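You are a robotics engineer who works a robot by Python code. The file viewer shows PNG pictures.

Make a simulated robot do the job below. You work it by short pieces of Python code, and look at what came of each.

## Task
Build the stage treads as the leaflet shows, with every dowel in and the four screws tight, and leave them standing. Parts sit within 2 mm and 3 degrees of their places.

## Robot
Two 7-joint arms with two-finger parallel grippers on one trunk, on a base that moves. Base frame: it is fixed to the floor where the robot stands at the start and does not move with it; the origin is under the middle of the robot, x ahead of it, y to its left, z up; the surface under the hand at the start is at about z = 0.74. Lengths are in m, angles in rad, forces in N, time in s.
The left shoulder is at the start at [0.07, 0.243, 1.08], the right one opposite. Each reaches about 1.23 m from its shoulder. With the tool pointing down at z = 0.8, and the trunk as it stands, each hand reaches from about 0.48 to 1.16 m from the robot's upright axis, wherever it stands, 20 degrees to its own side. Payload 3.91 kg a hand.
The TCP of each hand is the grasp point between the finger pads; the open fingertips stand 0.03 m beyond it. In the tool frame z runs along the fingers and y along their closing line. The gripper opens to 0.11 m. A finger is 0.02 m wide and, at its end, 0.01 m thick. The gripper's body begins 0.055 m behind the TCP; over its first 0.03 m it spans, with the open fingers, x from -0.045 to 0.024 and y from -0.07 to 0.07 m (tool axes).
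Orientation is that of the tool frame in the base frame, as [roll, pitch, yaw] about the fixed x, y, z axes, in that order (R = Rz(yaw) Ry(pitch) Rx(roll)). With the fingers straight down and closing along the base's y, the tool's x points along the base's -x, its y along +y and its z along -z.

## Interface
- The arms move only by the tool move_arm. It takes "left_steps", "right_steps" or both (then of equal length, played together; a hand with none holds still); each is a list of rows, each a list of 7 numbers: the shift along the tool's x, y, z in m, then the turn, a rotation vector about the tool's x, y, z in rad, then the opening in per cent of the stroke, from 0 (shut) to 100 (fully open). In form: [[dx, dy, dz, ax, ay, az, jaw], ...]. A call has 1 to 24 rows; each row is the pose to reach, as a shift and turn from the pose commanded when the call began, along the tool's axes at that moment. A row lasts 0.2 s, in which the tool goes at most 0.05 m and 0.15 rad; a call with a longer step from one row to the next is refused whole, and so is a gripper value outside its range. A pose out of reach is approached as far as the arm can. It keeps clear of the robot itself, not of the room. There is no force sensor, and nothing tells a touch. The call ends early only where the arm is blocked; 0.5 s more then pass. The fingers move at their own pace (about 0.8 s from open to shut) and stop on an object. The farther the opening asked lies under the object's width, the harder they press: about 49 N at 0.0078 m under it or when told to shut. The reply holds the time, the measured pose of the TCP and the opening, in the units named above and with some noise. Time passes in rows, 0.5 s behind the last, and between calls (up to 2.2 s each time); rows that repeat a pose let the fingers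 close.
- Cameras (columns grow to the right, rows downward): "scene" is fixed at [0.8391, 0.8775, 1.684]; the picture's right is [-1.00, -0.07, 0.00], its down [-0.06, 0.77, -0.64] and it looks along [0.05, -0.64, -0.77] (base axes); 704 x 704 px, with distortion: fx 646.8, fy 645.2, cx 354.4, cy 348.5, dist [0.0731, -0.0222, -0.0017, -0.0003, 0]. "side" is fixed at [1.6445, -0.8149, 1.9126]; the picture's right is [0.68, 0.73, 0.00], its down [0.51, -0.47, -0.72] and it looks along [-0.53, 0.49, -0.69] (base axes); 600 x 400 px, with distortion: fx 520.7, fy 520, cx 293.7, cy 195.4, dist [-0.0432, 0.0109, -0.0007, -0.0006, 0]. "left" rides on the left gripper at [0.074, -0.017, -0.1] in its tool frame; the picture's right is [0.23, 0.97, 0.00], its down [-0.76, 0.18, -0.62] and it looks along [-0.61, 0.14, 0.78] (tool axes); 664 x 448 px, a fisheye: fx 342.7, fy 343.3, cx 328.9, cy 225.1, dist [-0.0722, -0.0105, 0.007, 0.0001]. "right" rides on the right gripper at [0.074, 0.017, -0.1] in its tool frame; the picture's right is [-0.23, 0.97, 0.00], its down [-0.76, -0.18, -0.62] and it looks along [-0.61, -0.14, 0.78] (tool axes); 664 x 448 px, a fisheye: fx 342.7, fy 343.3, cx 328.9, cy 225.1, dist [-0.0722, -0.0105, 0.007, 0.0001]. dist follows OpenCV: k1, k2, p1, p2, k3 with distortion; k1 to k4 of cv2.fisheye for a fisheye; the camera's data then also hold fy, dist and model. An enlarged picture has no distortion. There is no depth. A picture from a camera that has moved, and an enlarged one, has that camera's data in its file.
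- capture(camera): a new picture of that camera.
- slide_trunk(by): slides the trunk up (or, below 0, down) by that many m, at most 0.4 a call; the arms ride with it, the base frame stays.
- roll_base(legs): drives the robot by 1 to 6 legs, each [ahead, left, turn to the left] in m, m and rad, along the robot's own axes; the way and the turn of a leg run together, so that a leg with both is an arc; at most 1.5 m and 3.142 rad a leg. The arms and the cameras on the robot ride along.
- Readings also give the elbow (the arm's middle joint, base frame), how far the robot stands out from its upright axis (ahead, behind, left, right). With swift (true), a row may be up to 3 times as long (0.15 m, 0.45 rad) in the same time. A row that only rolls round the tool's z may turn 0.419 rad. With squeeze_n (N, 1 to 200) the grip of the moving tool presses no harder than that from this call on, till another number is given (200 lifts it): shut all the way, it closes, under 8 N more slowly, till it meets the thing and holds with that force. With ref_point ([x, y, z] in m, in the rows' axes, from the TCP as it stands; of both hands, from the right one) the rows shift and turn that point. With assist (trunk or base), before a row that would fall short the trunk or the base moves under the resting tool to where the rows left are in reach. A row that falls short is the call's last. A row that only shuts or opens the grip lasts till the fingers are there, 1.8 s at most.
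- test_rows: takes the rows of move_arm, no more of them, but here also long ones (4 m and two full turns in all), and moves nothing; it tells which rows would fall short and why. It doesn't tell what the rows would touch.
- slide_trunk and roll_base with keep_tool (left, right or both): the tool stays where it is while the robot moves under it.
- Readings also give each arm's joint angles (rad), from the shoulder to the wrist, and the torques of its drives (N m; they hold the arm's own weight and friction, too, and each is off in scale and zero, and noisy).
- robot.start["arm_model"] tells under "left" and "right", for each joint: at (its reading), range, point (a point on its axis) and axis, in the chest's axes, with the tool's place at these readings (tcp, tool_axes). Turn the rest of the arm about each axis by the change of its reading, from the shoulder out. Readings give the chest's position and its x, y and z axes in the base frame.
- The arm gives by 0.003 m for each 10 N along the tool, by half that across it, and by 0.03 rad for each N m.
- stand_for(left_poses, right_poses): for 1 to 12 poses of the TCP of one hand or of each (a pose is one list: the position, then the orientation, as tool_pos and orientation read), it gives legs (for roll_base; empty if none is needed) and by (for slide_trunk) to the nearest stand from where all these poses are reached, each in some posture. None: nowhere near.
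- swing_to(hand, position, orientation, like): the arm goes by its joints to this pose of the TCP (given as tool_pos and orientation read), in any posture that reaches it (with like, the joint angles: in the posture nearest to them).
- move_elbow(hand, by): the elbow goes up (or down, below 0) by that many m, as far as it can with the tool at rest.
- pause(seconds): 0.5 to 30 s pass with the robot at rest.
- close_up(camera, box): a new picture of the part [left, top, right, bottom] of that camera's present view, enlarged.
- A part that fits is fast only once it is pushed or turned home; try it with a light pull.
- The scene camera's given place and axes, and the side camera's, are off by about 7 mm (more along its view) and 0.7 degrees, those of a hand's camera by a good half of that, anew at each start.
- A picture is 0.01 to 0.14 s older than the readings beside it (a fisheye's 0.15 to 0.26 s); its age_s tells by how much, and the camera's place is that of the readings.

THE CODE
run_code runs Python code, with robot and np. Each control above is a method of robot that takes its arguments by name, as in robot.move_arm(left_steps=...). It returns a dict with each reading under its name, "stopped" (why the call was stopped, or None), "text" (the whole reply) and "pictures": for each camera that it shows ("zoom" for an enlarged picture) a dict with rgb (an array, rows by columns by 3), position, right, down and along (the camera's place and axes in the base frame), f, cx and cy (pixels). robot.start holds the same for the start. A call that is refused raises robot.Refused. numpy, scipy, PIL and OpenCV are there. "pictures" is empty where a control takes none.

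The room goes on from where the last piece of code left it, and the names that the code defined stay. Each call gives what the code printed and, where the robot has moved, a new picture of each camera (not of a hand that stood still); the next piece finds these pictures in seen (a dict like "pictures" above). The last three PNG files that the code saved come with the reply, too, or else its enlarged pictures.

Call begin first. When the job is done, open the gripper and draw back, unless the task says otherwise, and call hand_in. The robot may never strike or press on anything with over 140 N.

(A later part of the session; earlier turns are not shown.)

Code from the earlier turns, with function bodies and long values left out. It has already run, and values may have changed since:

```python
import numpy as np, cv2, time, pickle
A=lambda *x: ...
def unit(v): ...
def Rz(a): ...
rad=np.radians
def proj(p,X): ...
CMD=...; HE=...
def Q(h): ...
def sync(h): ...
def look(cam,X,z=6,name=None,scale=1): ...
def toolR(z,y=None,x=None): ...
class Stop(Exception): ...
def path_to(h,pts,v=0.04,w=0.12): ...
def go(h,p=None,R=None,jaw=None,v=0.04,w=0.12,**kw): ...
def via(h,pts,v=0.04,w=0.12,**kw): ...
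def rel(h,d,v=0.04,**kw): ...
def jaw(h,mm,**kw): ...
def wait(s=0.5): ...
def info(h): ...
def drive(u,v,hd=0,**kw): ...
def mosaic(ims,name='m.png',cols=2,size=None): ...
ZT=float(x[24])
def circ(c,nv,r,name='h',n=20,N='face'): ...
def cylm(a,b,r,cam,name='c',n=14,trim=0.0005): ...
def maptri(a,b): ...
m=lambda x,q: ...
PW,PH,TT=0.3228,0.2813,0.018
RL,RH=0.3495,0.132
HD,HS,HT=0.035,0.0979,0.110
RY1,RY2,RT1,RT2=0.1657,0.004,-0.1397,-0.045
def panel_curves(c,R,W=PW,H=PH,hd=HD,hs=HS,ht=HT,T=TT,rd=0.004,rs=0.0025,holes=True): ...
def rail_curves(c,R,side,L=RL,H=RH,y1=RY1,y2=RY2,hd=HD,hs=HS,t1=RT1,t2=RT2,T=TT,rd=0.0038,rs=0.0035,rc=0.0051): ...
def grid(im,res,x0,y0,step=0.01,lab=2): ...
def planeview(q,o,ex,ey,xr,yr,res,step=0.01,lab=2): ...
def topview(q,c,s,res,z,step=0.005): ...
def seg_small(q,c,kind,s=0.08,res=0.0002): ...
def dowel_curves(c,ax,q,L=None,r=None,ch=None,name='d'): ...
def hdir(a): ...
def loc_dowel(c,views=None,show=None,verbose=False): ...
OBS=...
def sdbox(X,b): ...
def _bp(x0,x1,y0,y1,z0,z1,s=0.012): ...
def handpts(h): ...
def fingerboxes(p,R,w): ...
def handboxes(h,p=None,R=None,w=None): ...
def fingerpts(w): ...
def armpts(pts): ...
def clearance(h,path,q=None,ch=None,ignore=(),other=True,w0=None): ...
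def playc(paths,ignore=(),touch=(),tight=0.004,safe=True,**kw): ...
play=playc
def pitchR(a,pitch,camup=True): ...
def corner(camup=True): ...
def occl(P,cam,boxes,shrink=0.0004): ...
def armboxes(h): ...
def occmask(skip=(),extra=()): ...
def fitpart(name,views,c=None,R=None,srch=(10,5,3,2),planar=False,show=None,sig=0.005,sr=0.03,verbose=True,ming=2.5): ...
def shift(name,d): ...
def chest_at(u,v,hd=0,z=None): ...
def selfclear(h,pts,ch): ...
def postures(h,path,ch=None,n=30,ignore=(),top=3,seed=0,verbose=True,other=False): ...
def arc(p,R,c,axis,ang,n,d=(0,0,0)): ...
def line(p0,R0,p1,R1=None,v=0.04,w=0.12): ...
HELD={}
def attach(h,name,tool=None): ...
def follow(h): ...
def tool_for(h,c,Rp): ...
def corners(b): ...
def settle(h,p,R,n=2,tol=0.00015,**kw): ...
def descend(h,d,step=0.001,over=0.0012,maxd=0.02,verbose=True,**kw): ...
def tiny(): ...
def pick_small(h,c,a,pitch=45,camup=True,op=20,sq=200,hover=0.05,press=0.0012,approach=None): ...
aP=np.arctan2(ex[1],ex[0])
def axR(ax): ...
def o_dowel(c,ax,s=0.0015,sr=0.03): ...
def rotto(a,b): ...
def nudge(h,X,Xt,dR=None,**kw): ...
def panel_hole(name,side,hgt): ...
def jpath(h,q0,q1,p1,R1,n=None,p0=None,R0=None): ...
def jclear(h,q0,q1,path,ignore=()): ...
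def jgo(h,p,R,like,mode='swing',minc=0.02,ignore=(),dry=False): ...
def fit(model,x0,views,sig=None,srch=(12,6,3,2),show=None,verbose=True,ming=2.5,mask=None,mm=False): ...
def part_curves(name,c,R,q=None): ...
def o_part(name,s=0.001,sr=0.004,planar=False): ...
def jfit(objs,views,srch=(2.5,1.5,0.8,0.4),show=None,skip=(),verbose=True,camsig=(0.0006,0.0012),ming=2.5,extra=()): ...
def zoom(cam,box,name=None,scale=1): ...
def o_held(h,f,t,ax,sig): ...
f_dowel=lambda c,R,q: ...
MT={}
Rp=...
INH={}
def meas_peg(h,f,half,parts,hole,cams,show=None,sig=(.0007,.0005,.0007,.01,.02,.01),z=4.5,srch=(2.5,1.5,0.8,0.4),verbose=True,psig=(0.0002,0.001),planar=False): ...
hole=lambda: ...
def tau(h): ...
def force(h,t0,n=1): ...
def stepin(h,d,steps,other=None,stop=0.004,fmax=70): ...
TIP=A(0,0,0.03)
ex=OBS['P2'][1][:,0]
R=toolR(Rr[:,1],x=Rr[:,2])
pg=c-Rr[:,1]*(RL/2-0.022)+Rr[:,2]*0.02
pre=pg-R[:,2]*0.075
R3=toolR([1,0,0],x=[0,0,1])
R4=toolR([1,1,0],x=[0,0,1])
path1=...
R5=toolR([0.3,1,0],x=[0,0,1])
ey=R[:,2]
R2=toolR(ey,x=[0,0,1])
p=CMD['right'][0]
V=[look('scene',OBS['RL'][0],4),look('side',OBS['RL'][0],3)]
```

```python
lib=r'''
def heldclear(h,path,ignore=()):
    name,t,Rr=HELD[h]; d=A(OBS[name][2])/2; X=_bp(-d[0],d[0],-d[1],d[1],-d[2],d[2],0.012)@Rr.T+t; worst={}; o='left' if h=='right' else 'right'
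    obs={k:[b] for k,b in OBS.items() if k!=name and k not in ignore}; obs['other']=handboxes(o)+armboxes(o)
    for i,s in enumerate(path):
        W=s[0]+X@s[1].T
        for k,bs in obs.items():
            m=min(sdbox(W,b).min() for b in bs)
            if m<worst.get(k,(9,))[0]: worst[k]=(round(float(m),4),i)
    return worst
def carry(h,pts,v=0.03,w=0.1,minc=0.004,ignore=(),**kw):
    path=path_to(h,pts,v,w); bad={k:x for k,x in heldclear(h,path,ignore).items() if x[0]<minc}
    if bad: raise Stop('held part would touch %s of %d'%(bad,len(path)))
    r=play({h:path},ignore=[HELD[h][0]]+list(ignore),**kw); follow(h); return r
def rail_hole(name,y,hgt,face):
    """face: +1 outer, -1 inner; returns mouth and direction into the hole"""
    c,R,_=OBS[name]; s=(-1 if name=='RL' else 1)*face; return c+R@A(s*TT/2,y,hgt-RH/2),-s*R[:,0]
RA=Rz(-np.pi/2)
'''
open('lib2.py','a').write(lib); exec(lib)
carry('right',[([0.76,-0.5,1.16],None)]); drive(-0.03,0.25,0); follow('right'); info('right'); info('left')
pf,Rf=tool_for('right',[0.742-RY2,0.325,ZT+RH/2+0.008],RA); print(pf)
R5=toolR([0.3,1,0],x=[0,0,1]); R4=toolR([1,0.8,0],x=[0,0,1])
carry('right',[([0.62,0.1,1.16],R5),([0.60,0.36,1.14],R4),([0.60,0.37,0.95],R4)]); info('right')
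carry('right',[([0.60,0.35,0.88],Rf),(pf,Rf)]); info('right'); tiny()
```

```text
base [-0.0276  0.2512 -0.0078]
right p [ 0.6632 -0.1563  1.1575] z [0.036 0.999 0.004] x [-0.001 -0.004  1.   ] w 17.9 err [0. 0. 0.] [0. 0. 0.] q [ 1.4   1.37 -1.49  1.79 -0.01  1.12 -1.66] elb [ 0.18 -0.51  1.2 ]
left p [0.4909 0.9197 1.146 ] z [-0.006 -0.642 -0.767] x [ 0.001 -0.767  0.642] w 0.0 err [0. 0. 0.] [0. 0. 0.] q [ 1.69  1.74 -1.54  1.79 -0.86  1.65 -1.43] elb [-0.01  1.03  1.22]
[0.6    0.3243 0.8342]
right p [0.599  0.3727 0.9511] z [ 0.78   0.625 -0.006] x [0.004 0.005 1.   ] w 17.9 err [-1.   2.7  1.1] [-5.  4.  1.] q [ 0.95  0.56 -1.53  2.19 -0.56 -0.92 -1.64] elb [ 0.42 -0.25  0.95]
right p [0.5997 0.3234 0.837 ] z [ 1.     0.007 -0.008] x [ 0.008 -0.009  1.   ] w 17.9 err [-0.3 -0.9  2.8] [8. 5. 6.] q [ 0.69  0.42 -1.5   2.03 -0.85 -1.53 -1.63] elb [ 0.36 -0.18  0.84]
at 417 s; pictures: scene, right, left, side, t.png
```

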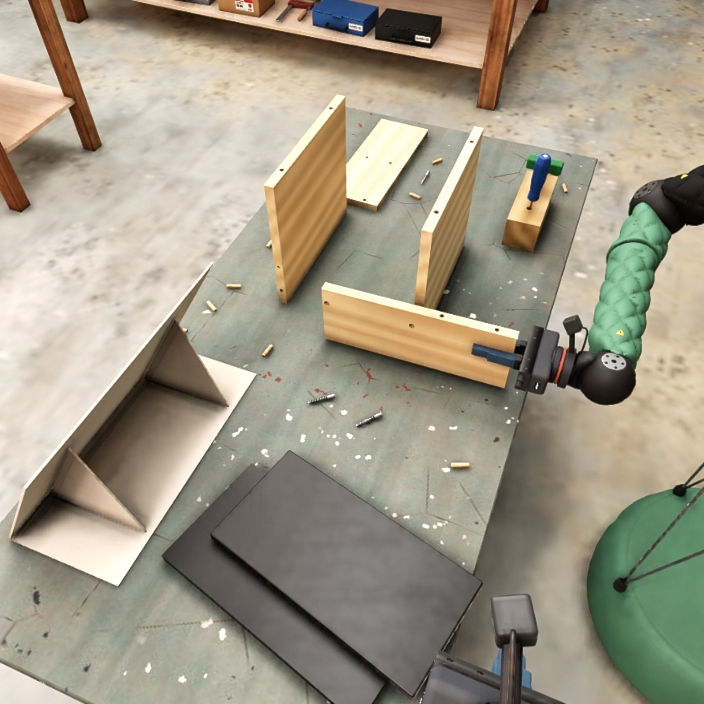

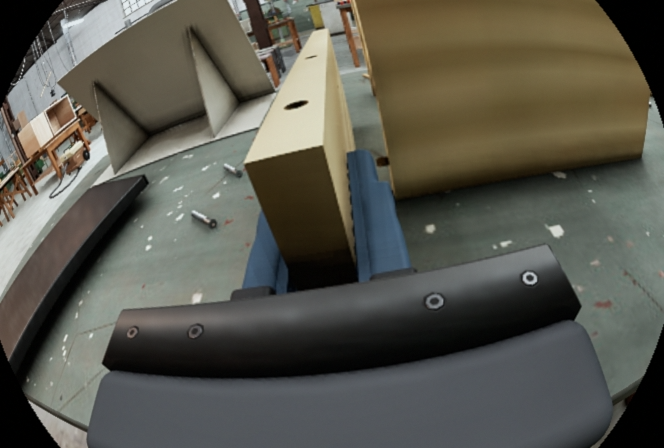

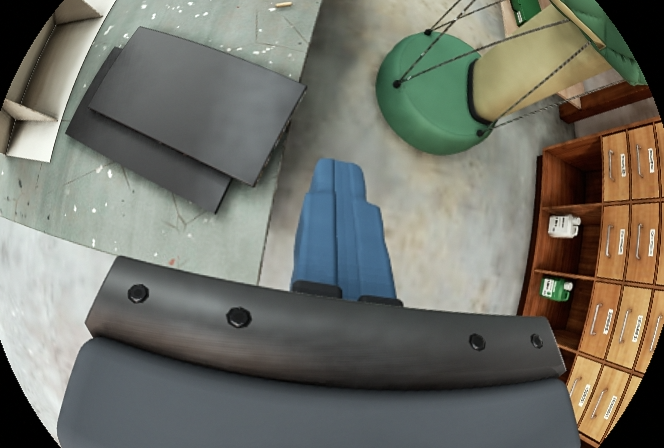

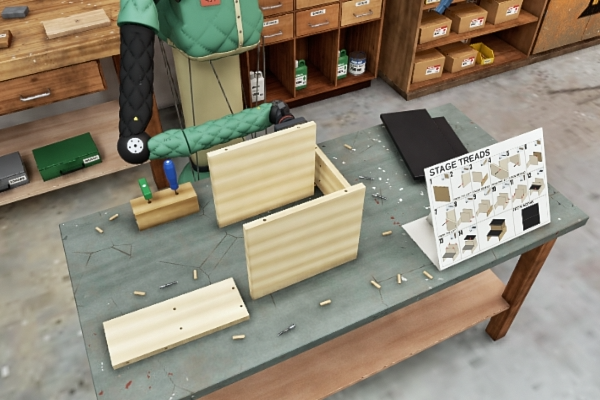

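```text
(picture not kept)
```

```python
lib=r'''
def measure(names,views,s=0.002,sr=0.008,planar=(),show=None,srch=(3,1.5,0.8,0.4),verbose=True):
    r=jfit([o_part(n,s,sr,planar=n in planar) for n in names],views,srch=srch,show=show,verbose=verbose)
    for n,(c,R) in zip(names,r): OBS[n]=(c,R,OBS[n][2])
def level(name):
    c,R,d=OBS[name]; R=rotto(R[:,2],[0,0,1])@R; OBS[name]=(A(c[0],c[1],ZT+d[2]/2),R,d)
def yaw(name): R=OBS[name][1]; return np.arctan2(R[1,0],R[0,0])
def wrap(a,p=2*np.pi): return (a+p/2)%p-p/2
def mate_report(rail,pan,y):
    s=1 if rail=='RL' else -1; out=[]
    for hg in(HD,HS):
        a,_=rail_hole(rail,y,hg,-1); b,ax=panel_hole(pan,s,hg); out.append(((a-b)*1000).round(2))
    print(rail,pan,'rail-panel dowel',out[0],'screw',out[1],'yaw %.1f'%(wrap(yaw(rail)-yaw(pan),np.pi)*1000),'z',(corners(OBS[rail])[::2,2]*1000-ZT*1000).round(1),(corners(OBS[pan])[::2,2]*1000-ZT*1000).round(1))
'''
open('lib2.py','a').write(lib); exec(lib)
def V3(): return [look('scene',[0.74,0.27,0.84],3.0),look('side',[0.76,0.2,0.86],3.6),look('right',[0.74,0.3,0.79],3)]
level('P2'); measure(['RL','P2'],V3(),planar=['P2']); mate_report('RL','P2',RY2)
H,ax=panel_hole('P2',1,HD); a,_=rail_hole('RL',RY2,HD,-1); Rt=Rz(np.arctan2(ax[1],ax[0]))
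nudge('right',a,H-ax*0.0125+A(0,0,0.001),Rt@OBS['RL'][1].T,v=0.005,w=0.02); attach_=None
OBS['RL']=(H-ax*0.0125+A(0,0,0.001)-Rt@A(TT/2,RY2,HD-RH/2),Rt,OBS['RL'][2])
measure(['RL','P2'],V3(),planar=['P2'],show='a.png'); mate_report('RL','P2',RY2)
```

```text
inl [(273, 274), (239, 251), (192, 197)] | d [-2.6, -0.4, -3.4, 0.4, 14.4, -0.3] [-0.6, 0.8, 0.0, 0.0, 0.0, 1.2] [-2.0, 0.2, -1.3, -0.7, 0.2, -1.7] | sd [0.08, 0.09, 0.12] [0.07, 0.1, 0.01] [0.18, 0.14, 0.19]
RL P2 rail-panel dowel [-2.73 26.61  6.53] screw [-1.51 26.06  6.51] yaw 4.4 z [10.2  3.4 10.   3.2] [0. 0. 0. 0.]
inl [(342, 342), (302, 327), (231, 244)] | d [0.3, 0.7, -0.0, -9.7, -2.1, -4.3] [-0.0, 0.0, 0.0, 0.0, 0.0, -0.0] [-1.8, 0.3, -0.9, -0.5, -0.3, -1.3] | sd [0.07, 0.1, 0.11] [0.07, 0.07, 0.01] [0.19, 0.14, 0.17]
RL P2 rail-panel dowel [ 0.37 12.84  1.09] screw [ 0.23 13.45  1.09] yaw -4.3 z [0.5 1.3 0.7 1.5] [0. 0. 0. 0.]
at 418 s; pictures: scene, right, side, a.png
```

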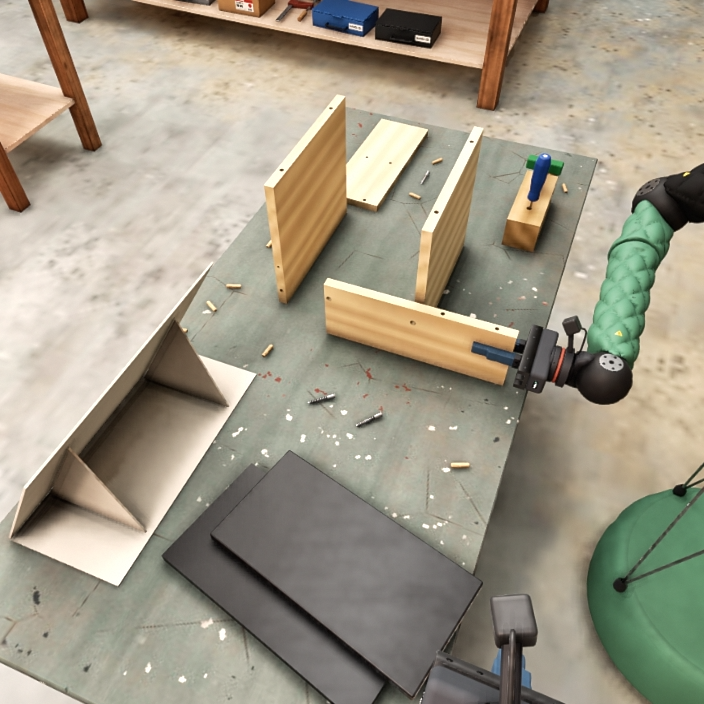

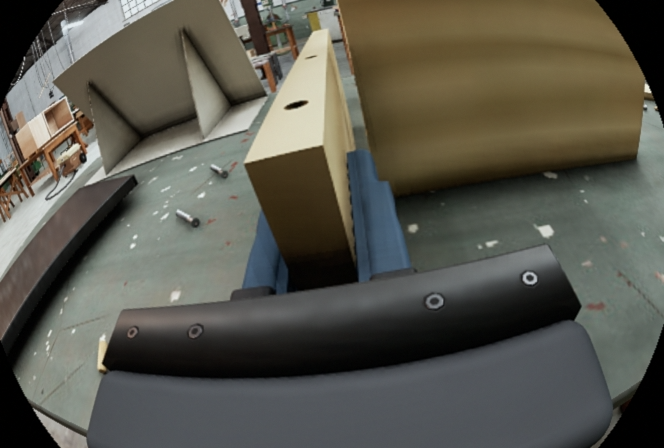

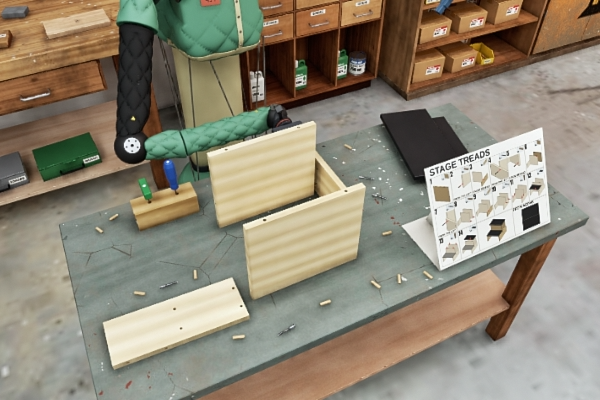

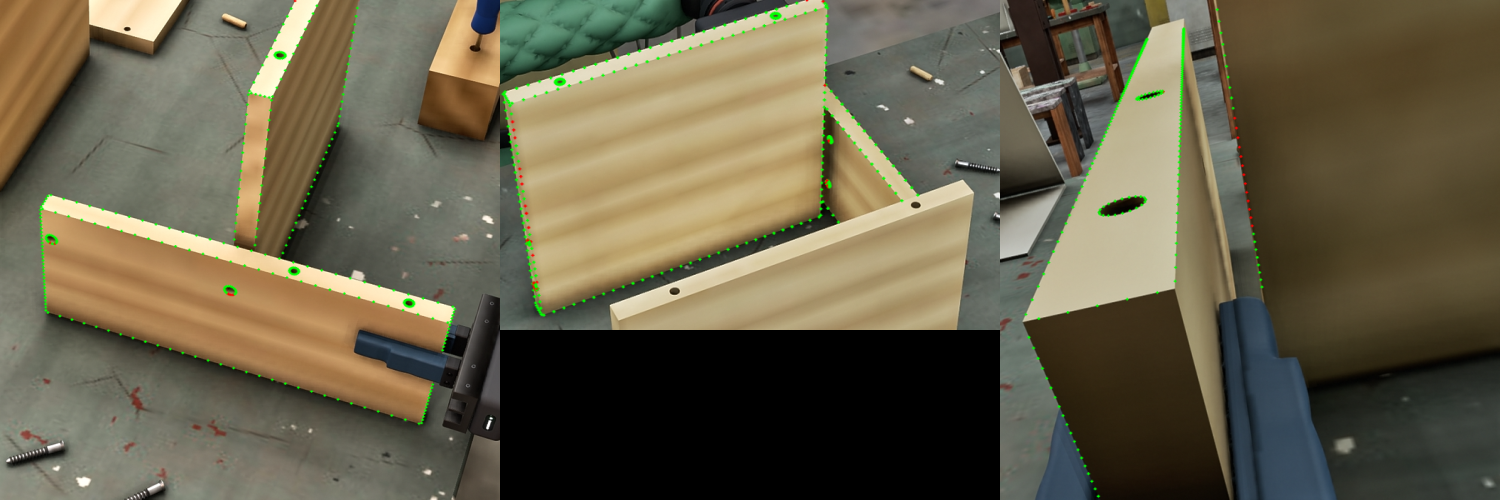

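```python
def mate_nudge(h,rail,pan,y,gap,dz=0.0002):
    H,ax=panel_hole(pan,1 if rail=='RL' else -1,HD); a,_=rail_hole(rail,y,HD,-1); Rt=Rz(yaw(rail)-wrap(yaw(rail)-yaw(pan),np.pi)+np.pi/2-np.pi/2) 
    Rt=Rz(np.arctan2(ax[1],ax[0])+(0 if rail=='RL' else np.pi)); T=H-ax*gap+A(0,0,dz); dR=Rt@OBS[rail][1].T
    nudge(h,a,T,dR,v=0.004,w=0.02); OBS[rail]=(T+dR@(OBS[rail][0]-a),Rt,OBS[rail][2])
mate_nudge('right','RL','P2',RY2,0.011); measure(['RL','P2'],V3(),planar=['P2'],verbose=False); mate_report('RL','P2',RY2)
mate_nudge('right','RL','P2',RY2,0.007); measure(['RL','P2'],V3(),planar=['P2']); mate_report('RL','P2',RY2); tiny()
```

```text
RL P2 rail-panel dowel [-0.52 11.48  1.26] screw [-0.72 11.56  1.26] yaw 3.4 z [0.7 1.8 0.7 1.8] [0. 0. 0. 0.]
inl [(340, 341), (289, 323), (263, 264)] | d [0.3, 0.7, 0.3, -1.1, -3.4, -0.4] [0.1, -0.2, 0.0, 0.0, 0.0, 0.2] [-1.3, 0.4, -0.4, -0.0, 0.3, -1.7] | sd [0.08, 0.11, 0.12] [0.07, 0.08, 0.01] [0.17, 0.14, 0.17]
RL P2 rail-panel dowel [0.33 7.85 0.49] screw [0.12 7.92 0.49] yaw -0.6 z [-0.1  1.1 -0.1  1.1] [0. 0. 0. 0.]
at 419 s; pictures: scene, right, side, t.png
```

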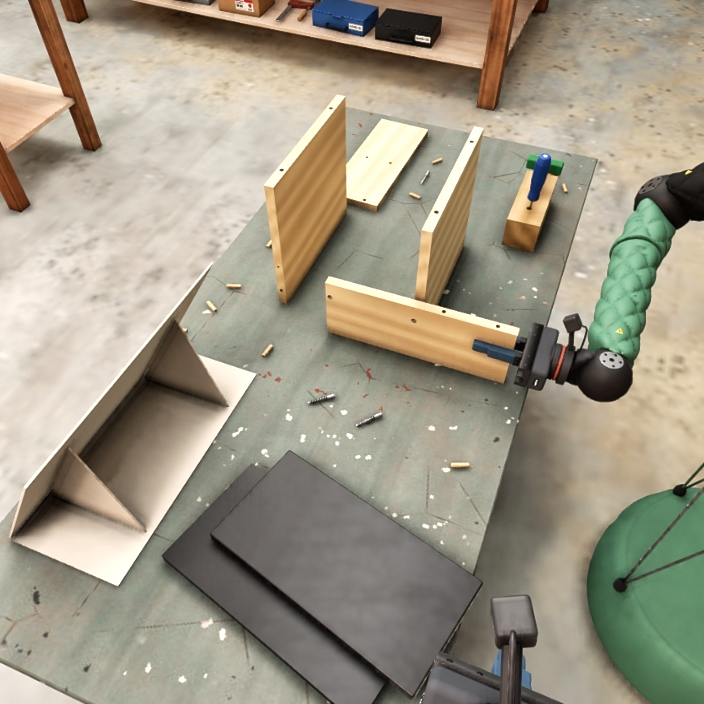

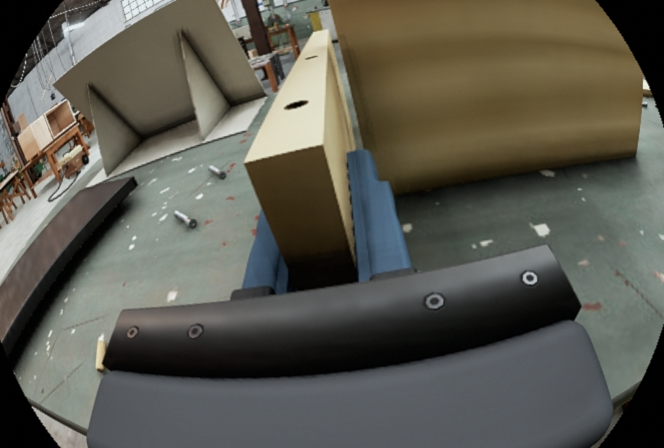

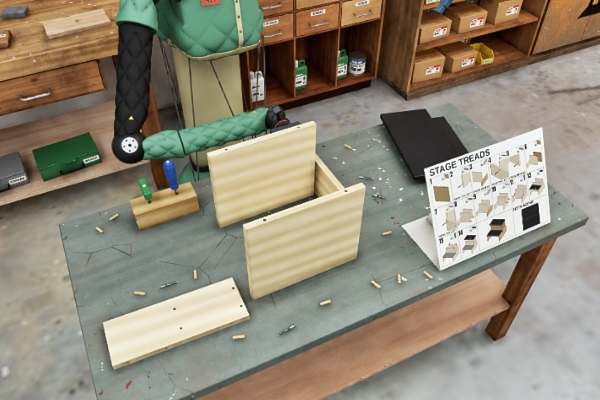

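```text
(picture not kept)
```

```python
H,ax=panel_hole('P2',1,HD); rel('right',ax*0.003+A(0,0,-0.0004),v=0.002,safe=False); shift('RL',ax*0.002)
jaw('right',21,safe=False); jaw('right',40,safe=False); del HELD['right']
rel('right',[-0.085,0,0.0],v=0.02,touch=['RL']); level('RL'); measure(['RL','P2'],V3()[:2],planar=['P2']); mate_report('RL','P2',RY2)
via('right',[([0.52,0.30,0.98],None),([0.58,0.1,1.12],toolR([1,0.8,-0.3],x=[0,0,1]))]); info('right')
go('left',[0.55,0.85,1.12]); drive(0.03,0.12,0); info('right')
c,Rp,_=OBS['P2']; ex=Rp[:,0]; aP=np.arctan2(ex[1],ex[0])
jgo('right',[0.76,-0.25,1.10],pitchR(aP,35),[1.42,1.1,-1.8,1.7,-0.5,0.9,-1.6],dry=True); tiny()
```

```text
inl [(351, 351), (294, 326)] | d [0.3, 0.7, -0.2, -1.0, 0.7, 7.3] [0.2, -0.3, 0.0, 0.0, 0.0, -1.4] | sd [0.07, 0.13, 0.14] [0.07, 0.09, 0.01]
RL P2 rail-panel dowel [ 0.08  6.88 -0.15] screw [ 0.12  6.95 -0.15] yaw 8.1 z [-0.  -0.3 -0.  -0.3] [0. 0. 0. 0.]
Traceback (most recent call last):
  File "code61", line 4, in <module>
    via('right',[([0.52,0.30,0.98],None),([0.58,0.1,1.12],toolR([1,0.8,-0.3],x=[0,0,1]))]); info('right')
    ~~~^^^^^^^^^^^^^^^^^^^^^^^^^^^^^^^^^^^^^^^^^^^^^^^^^^^^^^^^^^^^^^^^^^^^^^^^^^^^^^^^^^^
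Stop: precheck: right hand would fall short: row 8, 9, 10, 11 (row 8: joint 4 at its end (1 is at the shoulder); short by 0.038 m and 0.105 rad; another posture of the arm reaches the last pose; with assist the robot looks for a place from which the rows are in reach)
at 423 s; pictures: scene, right, side, 634_zoom.png, 635_zoom.png, 636_zoom.png
```

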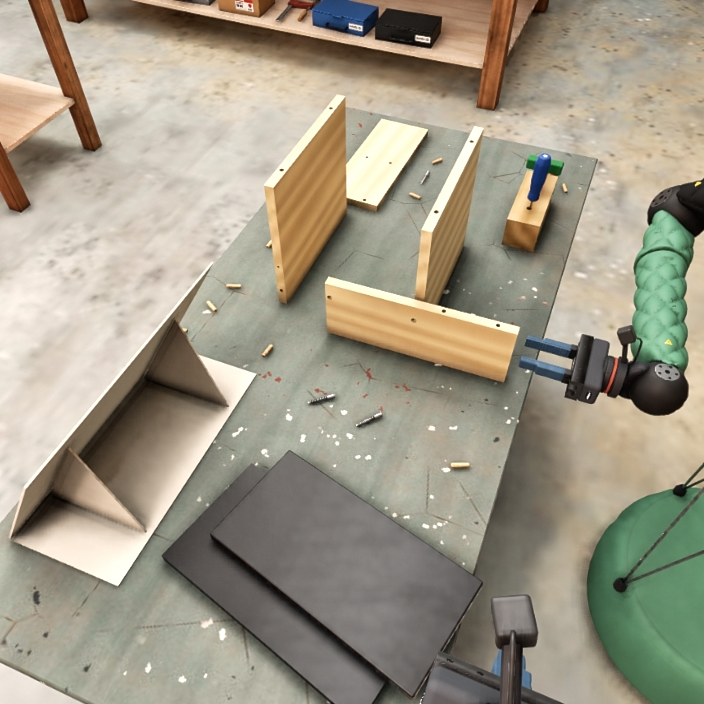

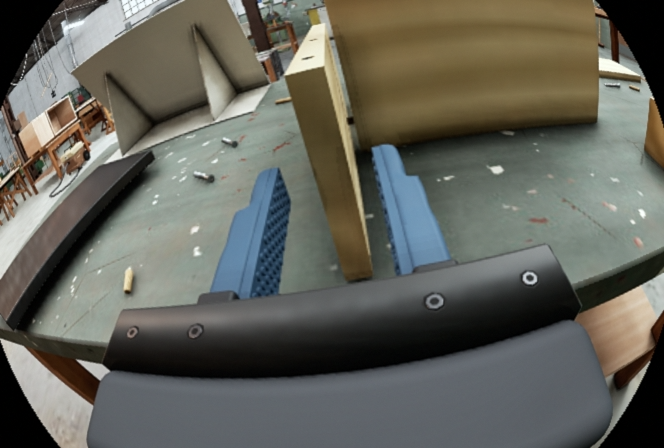

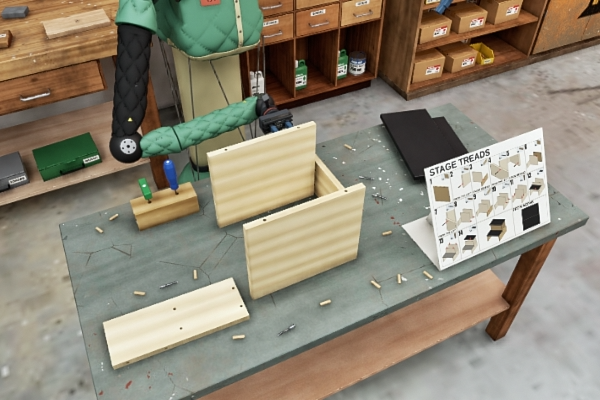

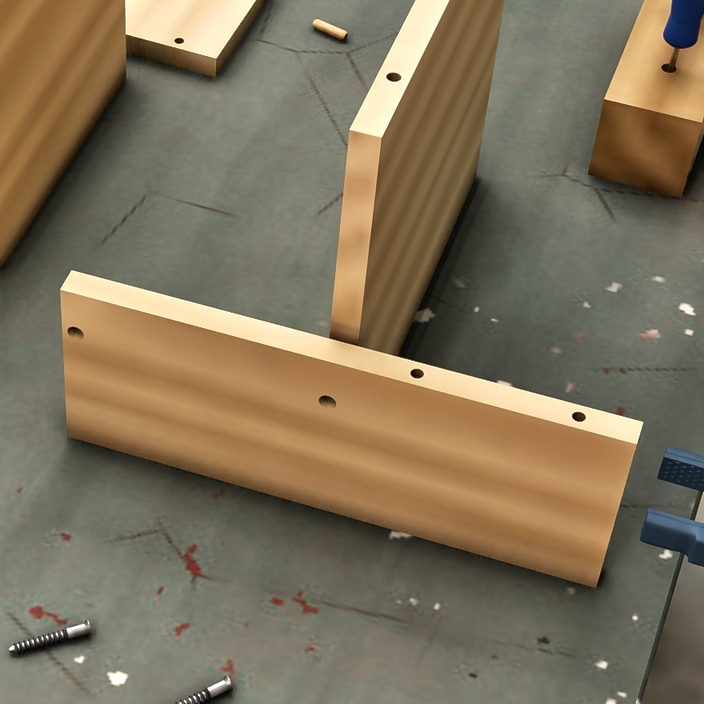

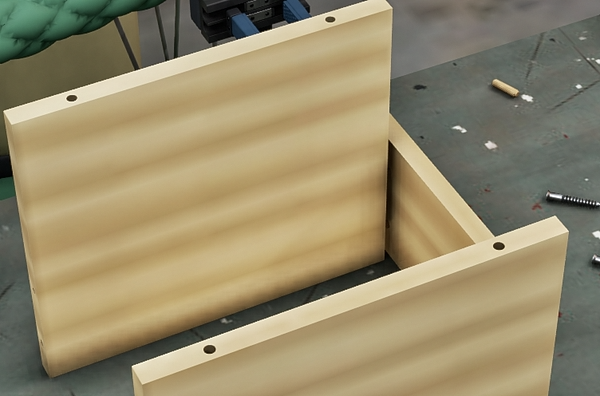

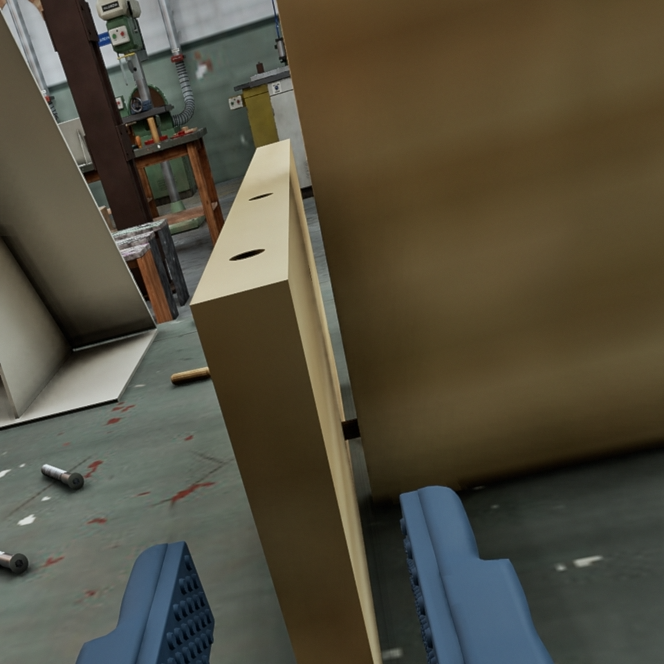

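```python
tiny()
via('right',[([0.53,0.34,0.93],None),([0.60,0.37,0.98],R4),([0.60,0.36,1.14],R4),([0.62,0.1,1.16],R5),([0.70,-0.16,1.14],pitchR(np.pi/2,20))]); info('right')
go('left',[0.55,0.85,1.12]); drive(0.03,0.12,0)
lib=r'''
def hold_panel(h,name,side,pitch=35,depth=0.02,z=0.052,back=0.07,approach=()):
    H,ax=panel_hole(name,side,z); R=pitchR(np.arctan2(ax[1],ax[0]),pitch); pg=H+ax*depth
    via(h,list(approach)+[(pg-ax*back+A(0,0,0.03),R,36),(pg-ax*back,R)]); sync(h); settle(h,pg-ax*back,R,1)
    go(h,CMD[h][0]+ax*back,v=0.02,touch=[name]); settle(h,pg,R,1); jaw(h,0,safe=False,squeeze_n=200); sync(h); info(h)
'''
open('lib2.py','a').write(lib); exec(lib)
hold_panel('right','P2',-1,depth=0.018,approach=[([0.75,-0.22,1.0],pitchR(np.pi/2,35))])
O,ax=rail_hole('RL',RY2,0.042,1); R=pitchR(np.arctan2(ax[1],ax[0]),20)
via('left',[([0.72,0.55,0.95],pitchR(-np.pi/2,35),0),(O-ax*0.06-R@TIP+A(0,0,0.01),R),(O-ax*0.008-R@TIP,R)]); sync('left'); settle('left',O-ax*0.006-R@TIP,R,1); info('left')
def V2f(): return [look('scene',[0.76,0.25,0.84],2.8),look('side',[0.76,0.2,0.86],3.6)]
measure(['RL','P2'],V2f()); mate_report('RL','P2',RY2)
stepin('left',ax,[0.003]*9,'right',stop=0.014,fmax=40)
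measure(['RL','P2'],V2f(),s=0.006,srch=(8,4,2,1,0.5)); mate_report('RL','P2',RY2)
```

```text
right p [ 0.6975 -0.1626  1.1416] z [ 0.     0.941 -0.339] x [-0.     0.339  0.941] w 39.7 err [-2.5 -2.6  1.6] [ 3. -0. -0.] q [ 1.58  1.3  -1.61  1.71 -0.36  1.18 -1.47] elb [ 0.22 -0.5   1.23]
base [ 0.0238  0.1232 -0.0088]
right p [ 0.7439 -0.0137  0.7896] z [-0.002  0.817 -0.577] x [0.    0.577 0.817] w 17.7 err [0. 0. 0.] [0. 0. 0.] q [ 1.31  0.88 -1.85  1.77 -0.76  0.56 -1.4 ] elb [ 0.45 -0.52  1.12]
left p [0.7418 0.3487 0.7919] z [ 0.011 -0.939 -0.343] x [ 0.005 -0.343  0.939] w 0.0 err [0.4 0.6 0.4] [1. 1. 5.] q [ 1.12  1.03 -1.66  1.69 -0.36  0.75 -1.85] elb [0.38 0.81 1.09]
inl [(325, 325), (286, 305)] | d [0.1, -0.1, -0.0, -1.0, -0.4, -2.4] [0.5, 0.1, 0.1, -0.1, 1.8, 3.1] | sd [0.08, 0.14, 0.14] [0.14, 0.11, 0.13]
RL P2 rail-panel dowel [ 0.36  6.72 -0.27] screw [ 0.26  6.83 -0.27] yaw 2.6 z [-0.1 -0.2 -0.1 -0.2] [0.1 0.2 0.1 0.1]
cmd:adv 3.0:2.4/0.0(1N) 6.0:2.9/0.2(4N) 9.0:4.5/0.5(8N) 12.0:6.2/1.7(12N) 15.0:7.7/2.3(11N) 18.0:10.4/3.3(16N) 21.0:12.9/4.1(17N) 24.0:13.9/6.4(17N) 27.0:15.0/5.7(20N) lateral [1.6 0.  0.3]
inl [(139, 149), (229, 248)] | d [1.6, 3.3, 3.4, -2.7, 0.4, -1.4] [1.5, -5.4, 0.0, -0.3, -0.1, -0.6] | sd [0.13, 0.32, 0.34] [0.12, 0.11, 0.12]
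RL P2 rail-panel dowel [ 0.37 15.41  3.2 ] screw [ 0.3  15.68  3.2 ] yaw 1.9 z [3.3 3.1 3.4 3.2] [0.2 0.2 0.1 0.1]
at 449 s; pictures: scene, right, left, side, t.png
```

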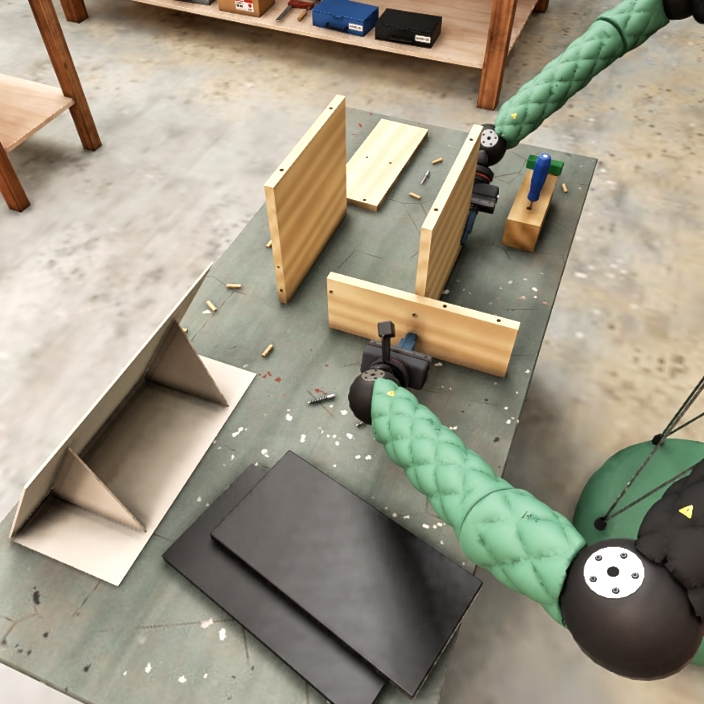

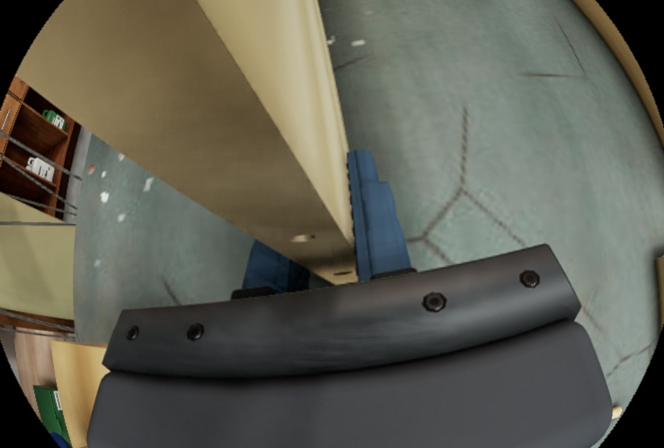

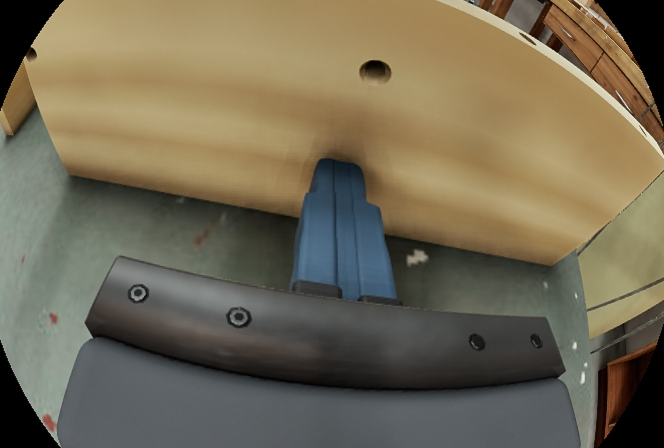

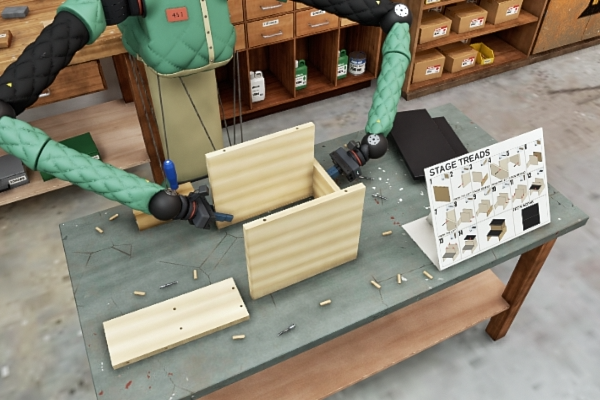

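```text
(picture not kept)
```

```python
lib=r'''
def rail_from_panel(rail,pan,y,gap=0):
    H,ax=panel_hole(pan,1 if rail=='RL' else -1,HD); Rt=Rz(np.arctan2(ax[1],ax[0])+(0 if rail=='RL' else np.pi)); s=1 if rail=='RL' else -1
    OBS[rail]=(H-ax*gap-Rt@A(s*TT/2,y,HD-RH/2),Rt,OBS[rail][2])
'''
open('lib2.py','a').write(lib); exec(lib)
stepin('left',ax,[0.003]*4,'right',stop=0.014,fmax=25)
rel('left',-ax*0.06,v=0.008,safe=False); wait()
shift('P2',[-0.001,0.005,0]); level('P2'); V=V2f(); rail_from_panel('RL','P2',RY2,0.0005); measure(['RL','P2'],V,s=0.003,planar=['RL','P2'],show='a.png'); mate_report('RL','P2',RY2)
```

```text
cmd:adv 3.0:2.1/0.7(2N) 6.0:3.1/2.6(8N) 9.0:4.4/4.9(11N) 12.0:7.7/6.1(14N) lateral [ 1.6  0.  -0.9]
inl [(228, 229), (251, 266)] | d [1.6, -2.4, 0.0, 0.0, 0.0, -4.6] [1.0, -2.0, 0.0, 0.0, 0.0, -4.0] | sd [0.11, 0.1, 0.01] [0.08, 0.09, 0.01]
RL P2 rail-panel dowel [-0.12  0.03  0.  ] screw [-0.12  0.03  0.  ] yaw -0.6 z [0. 0. 0. 0.] [0. 0. 0. 0.]
at 454 s; pictures: scene, right, left, side, a.png
```

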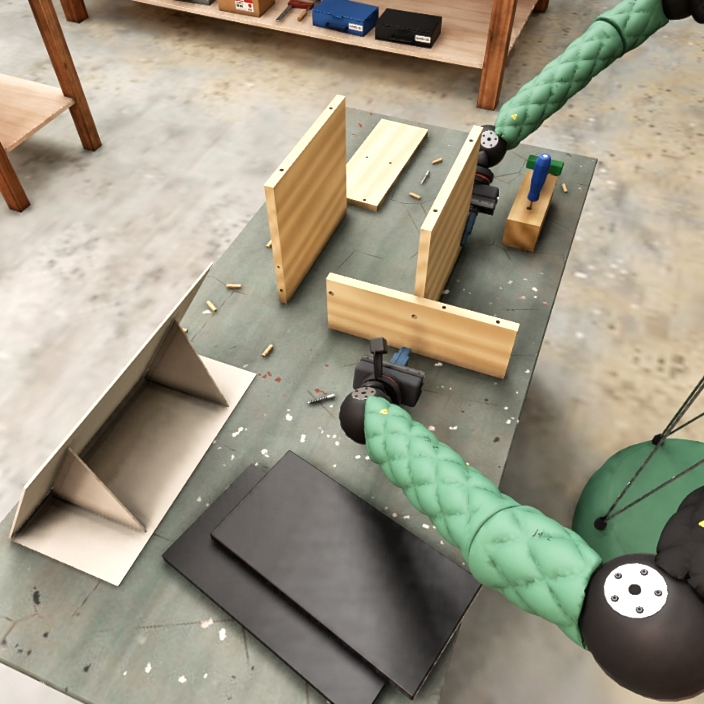

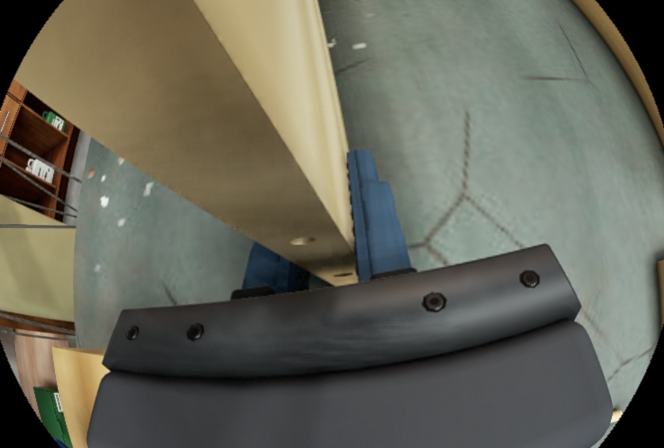

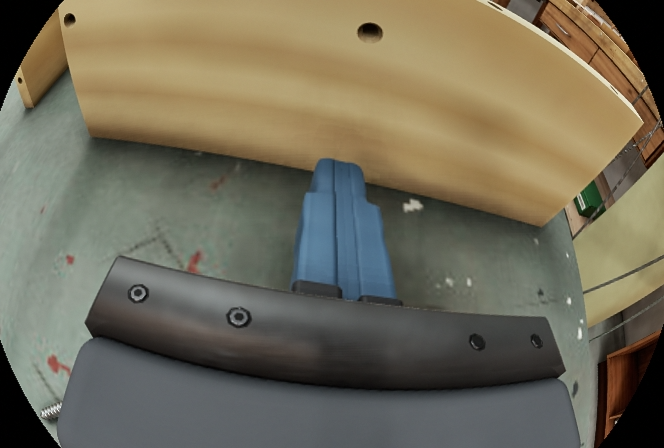

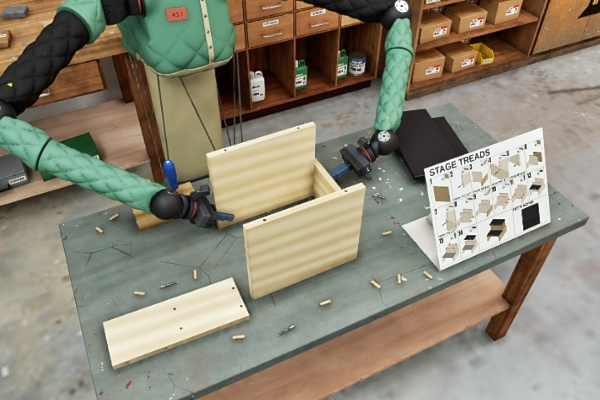

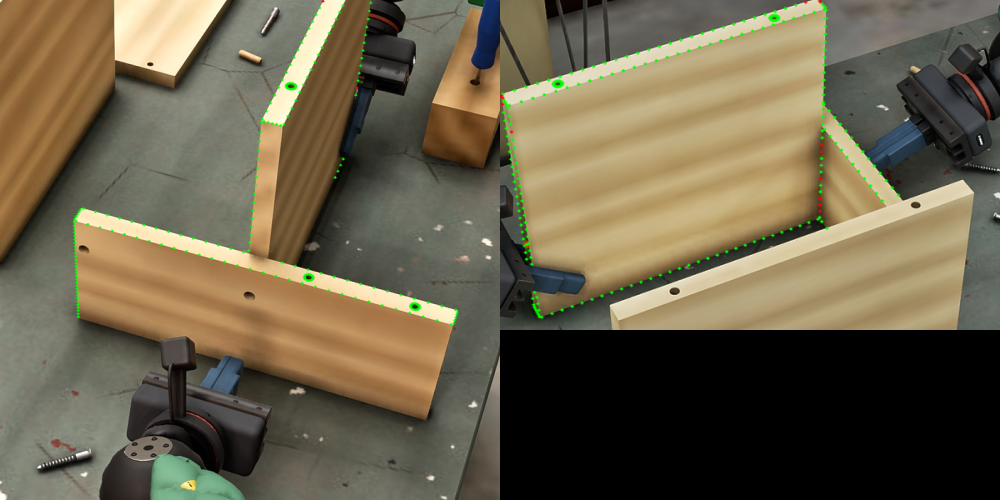

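```python
src=open('lib2.py').read()
lib=r'''
def occmask(skip=(),extra=(),soft=()):
    bx=[(b[0],b[1],A(b[2])-(0.007 if k in soft else 0)) for k,b in OBS.items() if k not in skip and k not in('table','leaflet','blue','green','bench','cabinet')]+list(extra)
    hb={h:[(c,R,A(d)+0.002) for c,R,d in handboxes(h)] for h in('left','right')}; ab={h:armboxes(h) for h in hb}
    def m(P,q):
        b=list(bx)
        for h in hb: b+=hb[h][:5] if q['cam']==h else hb[h]+ab[h]
        return ~occl(P,q['position'],b)
    return m
_op=o_part
def o_part(name,s=0.001,sr=0.004,planar=False):
    sig=[s,s,1e-5,1e-5,1e-5,sr] if planar else [s]*3+[sr]*3
    return dict(f=lambda c,R,q:part_curves(name,c,R,q),c=OBS[name][0],R=OBS[name][1],sig=sig,name=name)
'''
i=src.rindex('def jfit'); j=src.index('def zoom',i); lib+=src[i:j].replace("occmask(skip,extra)","occmask(skip,extra,[o.get('name') for o in objs])")
open('lib2.py','a').write(lib); exec(lib)
via('left',[([0.70,0.45,0.95],pitchR(-np.pi/2,40)),([0.5,0.80,1.08],None)])
ims=[topview(look('scene',[*c,ZT],6),c,0.07,0.00014,ZT+0.004) for c in((0.762,0.478),(0.856,0.467))]
mosaic(ims,'a.png')
```

```text
at 459 s; pictures: scene, left, side, a.png
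```

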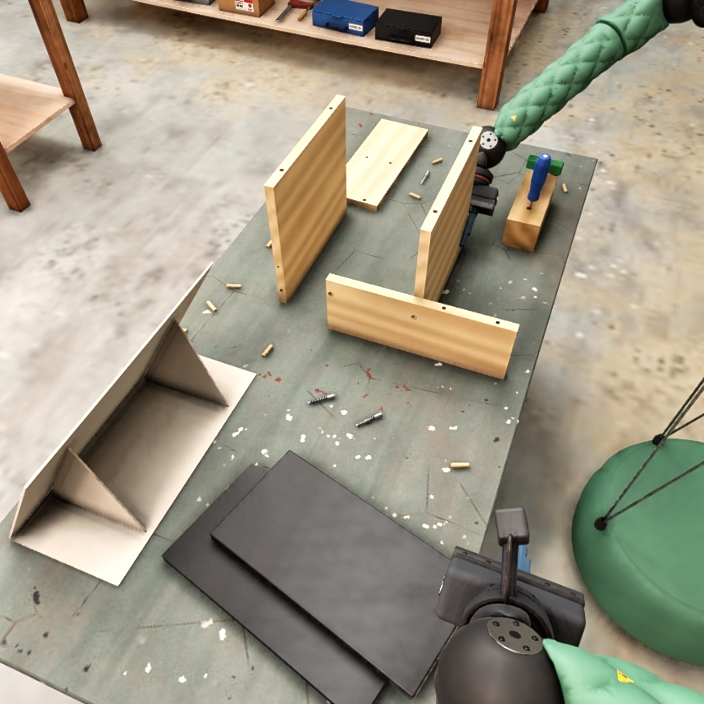

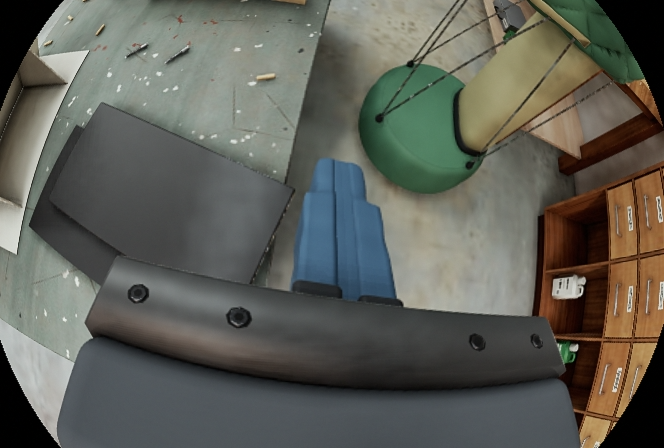

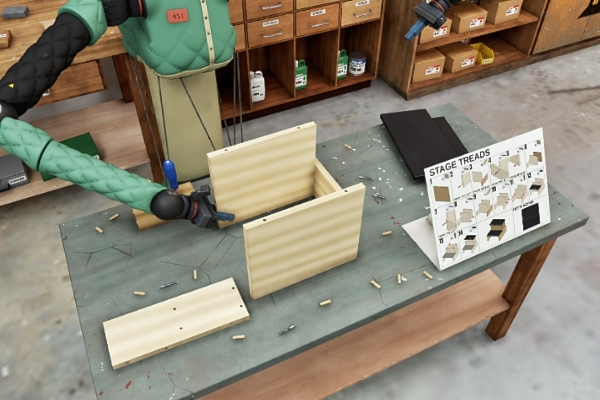

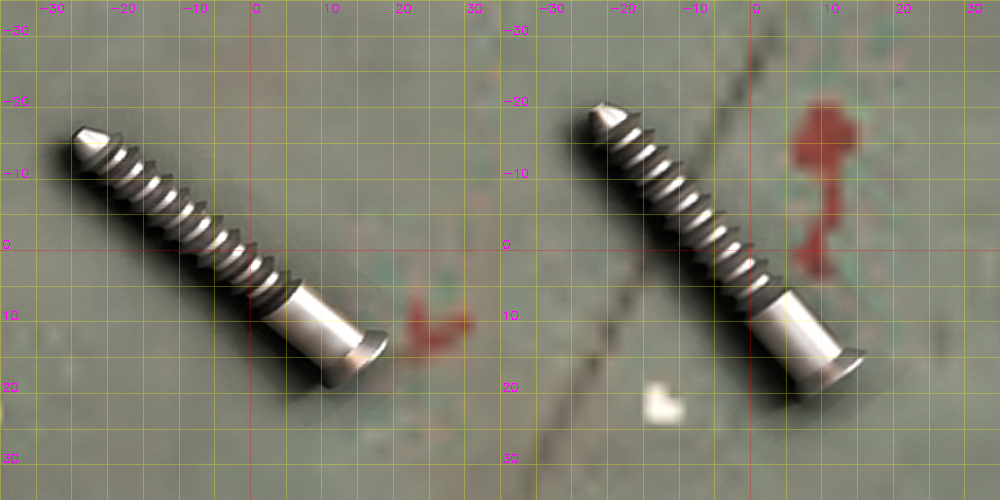

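```python
SCR={1:(A(0.7464,0.4634,ZT),rad(50.6)),2:(A(0.8384,0.4558,ZT),rad(41.1))}
hd_,a=SCR[1]; R=pitchR(a,55); c=hd_+hdir(a)*0.012; pg=c-R@corner()
o=postures('left',[(pg+A(0,0,0.15),R,20)]+line(pg+A(0,0,0.15),R,pg),n=25,top=4); print(Q('left'))
print({k:v for k,v in clearance('left',[(pg,R,20)],o[0][2])[0].items() if v[0]<0.05})
jgo('left',pg+A(0,0,0.2),R,o[0][1],dry=True); tiny()
```

```text
1.48 [ 1.6   0.98 -1.91  2.06  0.89 -1.57 -1.07] -> [ 1.43  0.91 -1.99  1.96  0.72 -1.44 -0.96] marg 0.43 j6 j6 1.44 clr 0.047 self 0.30 jump 0.04
 1.35 [ 1.31  1.   -1.55  2.06 -2.35  1.7   1.95] -> [ 1.16  0.96 -1.64  1.96 -2.52  1.56  2.04] marg 0.30 j6 j6 1.56 clr 0.047 self 0.29 jump 0.04
 1.34 [ 1.85  0.9  -2.22  2.06  0.97 -1.43 -0.97] -> [ 1.65  0.83 -2.28  1.96  0.8  -1.32 -0.83] marg 0.29 j3 j6 1.32 clr 0.047 self 0.29 jump 0.05
 1.29 [ 1.15  0.99 -1.35  2.06  0.73 -1.77 -1.26] -> [ 1.    0.95 -1.45  1.96  0.57 -1.61 -1.18] marg 0.23 j6 j6 1.61 clr 0.047 self 0.28 jump 0.04
[ 1.6    1.838 -1.621  1.81  -0.712  1.573 -1.611]
{('finger', 'table'): (-0.0006, 0), ('arm', 'RL'): (0.0473, 0), ('hand', 'RL'): (0.0472, 0)}
[ 1.67  1.   -1.88  2.11  0.95 -1.63 -1.11] 26 {}
at 459 s; pictures: t.png
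```

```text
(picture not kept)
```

```python
tiny()
lib=r'''
def jg(h,p,R,like,**kw):
    try: jgo(h,p,R,like,mode='rows',**kw)
    except Stop as e:
        if 'precheck' not in str(e): raise
        print('rows refused, swinging'); jgo(h,p,R,like,mode='swing',**kw)
def screw_in_hand(h,t,head,a):
    p,R=t; hd=A(head[0],head[1],ZT+0.005); ax=unit(hdir(a)-A(0,0,0.033)); c=R.T@(hd+ax*0.025-p); c[1]=-0.0008 if h=='left' else 0
    INH[h]=(c,unit((R.T@ax)*A(1,0,1)))
def screw_curves(c,R,q):
    ax=R[:,2]; hd=c-ax*0.025; cam=q['position']; cv=cylm(hd+ax*0.0022,hd+ax*0.014,0.0035,cam,name='s',n=10)
    cv.append(circ(hd,-ax,0.005,n=24,N=None)); cv[-1]['mask']=np.full(24,(cam-hd)@(-ax)>0)
    return cv
'''
open('lib2.py','a').write(lib); exec(lib)
jg('left',pg+A(0,0,0.2),R,o[0][1])
t=pick_small('left',c,a,pitch=55); screw_in_hand('left',t,hd_,a); print(INH['left'])
O,ax=rail_hole('RL',RY2,HS,1); R=pitchR(-np.pi/2,55); R=rotto(R@INH['left'][1],ax)@R; pt=O-ax*(0.025+0.003)-R@INH['left'][0]
go('left',[0.74,0.48,0.98]); jg('left',pt-ax*0.09+A(0,0,0.08),R,[1.5,1.0,-1.9,1.85,-1.1,0.9,-1.1])
go('left',pt-ax*0.012,R); sync('left'); settle('left',pt-ax*0.002,R); info('left')
V=[look('left',O,3),look('side',O,6),look('scene',O,6)]
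jfit([o_part('RL',0.0002,0.001,planar=True)],V[:1]); t,R=jfit.tool['left']; tip=t+R@(INH['left'][0]+INH['left'][1]*0.025); print((tip-O)*1000)
V[0]=look('left',O-ax*0.008,6)
lib=r'''
def truecam(q):
    q=dict(q); h=q['cam']
    if h in HE: t,R=jfit.tool[h]; q['position']=t+R@MT[h][0]; q['right'],q['down'],q['along']=(R@MT[h][1]).T
    return q
def mark(q,pts,col=(255,0,0),r=3):
    im=q['rgb'].copy() if isinstance(q,dict) else q
    for X in np.atleast_2d(pts):
        a=proj(q,X); cv2.circle(im,(int(round(a[0]*8)),int(round(a[1]*8))),r*8,col,1,cv2.LINE_AA,3)
    return im
'''
open('lib2.py','a').write(lib); exec(lib)
mosaic([mark(truecam(q),[tip,tip-(R@INH['left'][1])*0.02,O]) for q in V],'a.png',cols=3,size=500)
```

```text
advance [np.float64(0.2), np.float64(0.2)] lag 1.8
grip 5.5 5.5
(array([ 0.0026, -0.0008,  0.0344]), array([0.7979, 0.    , 0.6028]))
left p [0.7426 0.3583 0.8627] z [ 0.001 -0.601 -0.799] x [ 0.006 -0.799  0.601] w 5.5 err [-0.1 -1.1  0.6] [5. 3. 4.] q [ 1.78  0.97 -2.22  1.89 -0.95  0.66 -1.12] elb [0.43 0.79 1.26]
inl [(76, 116)] | d [-0.1, 0.2, 0.0, 0.0, 0.0, 0.4] [0.5, -1.4, 0.8, 0.3, -0.2, -0.5] | sd [0.19, 0.19, 0.01] [0.26, 0.24, 0.27]
[0.2255 4.5196 0.2206]
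at 481 s; pictures: scene, left, side, t.png, a.png
```

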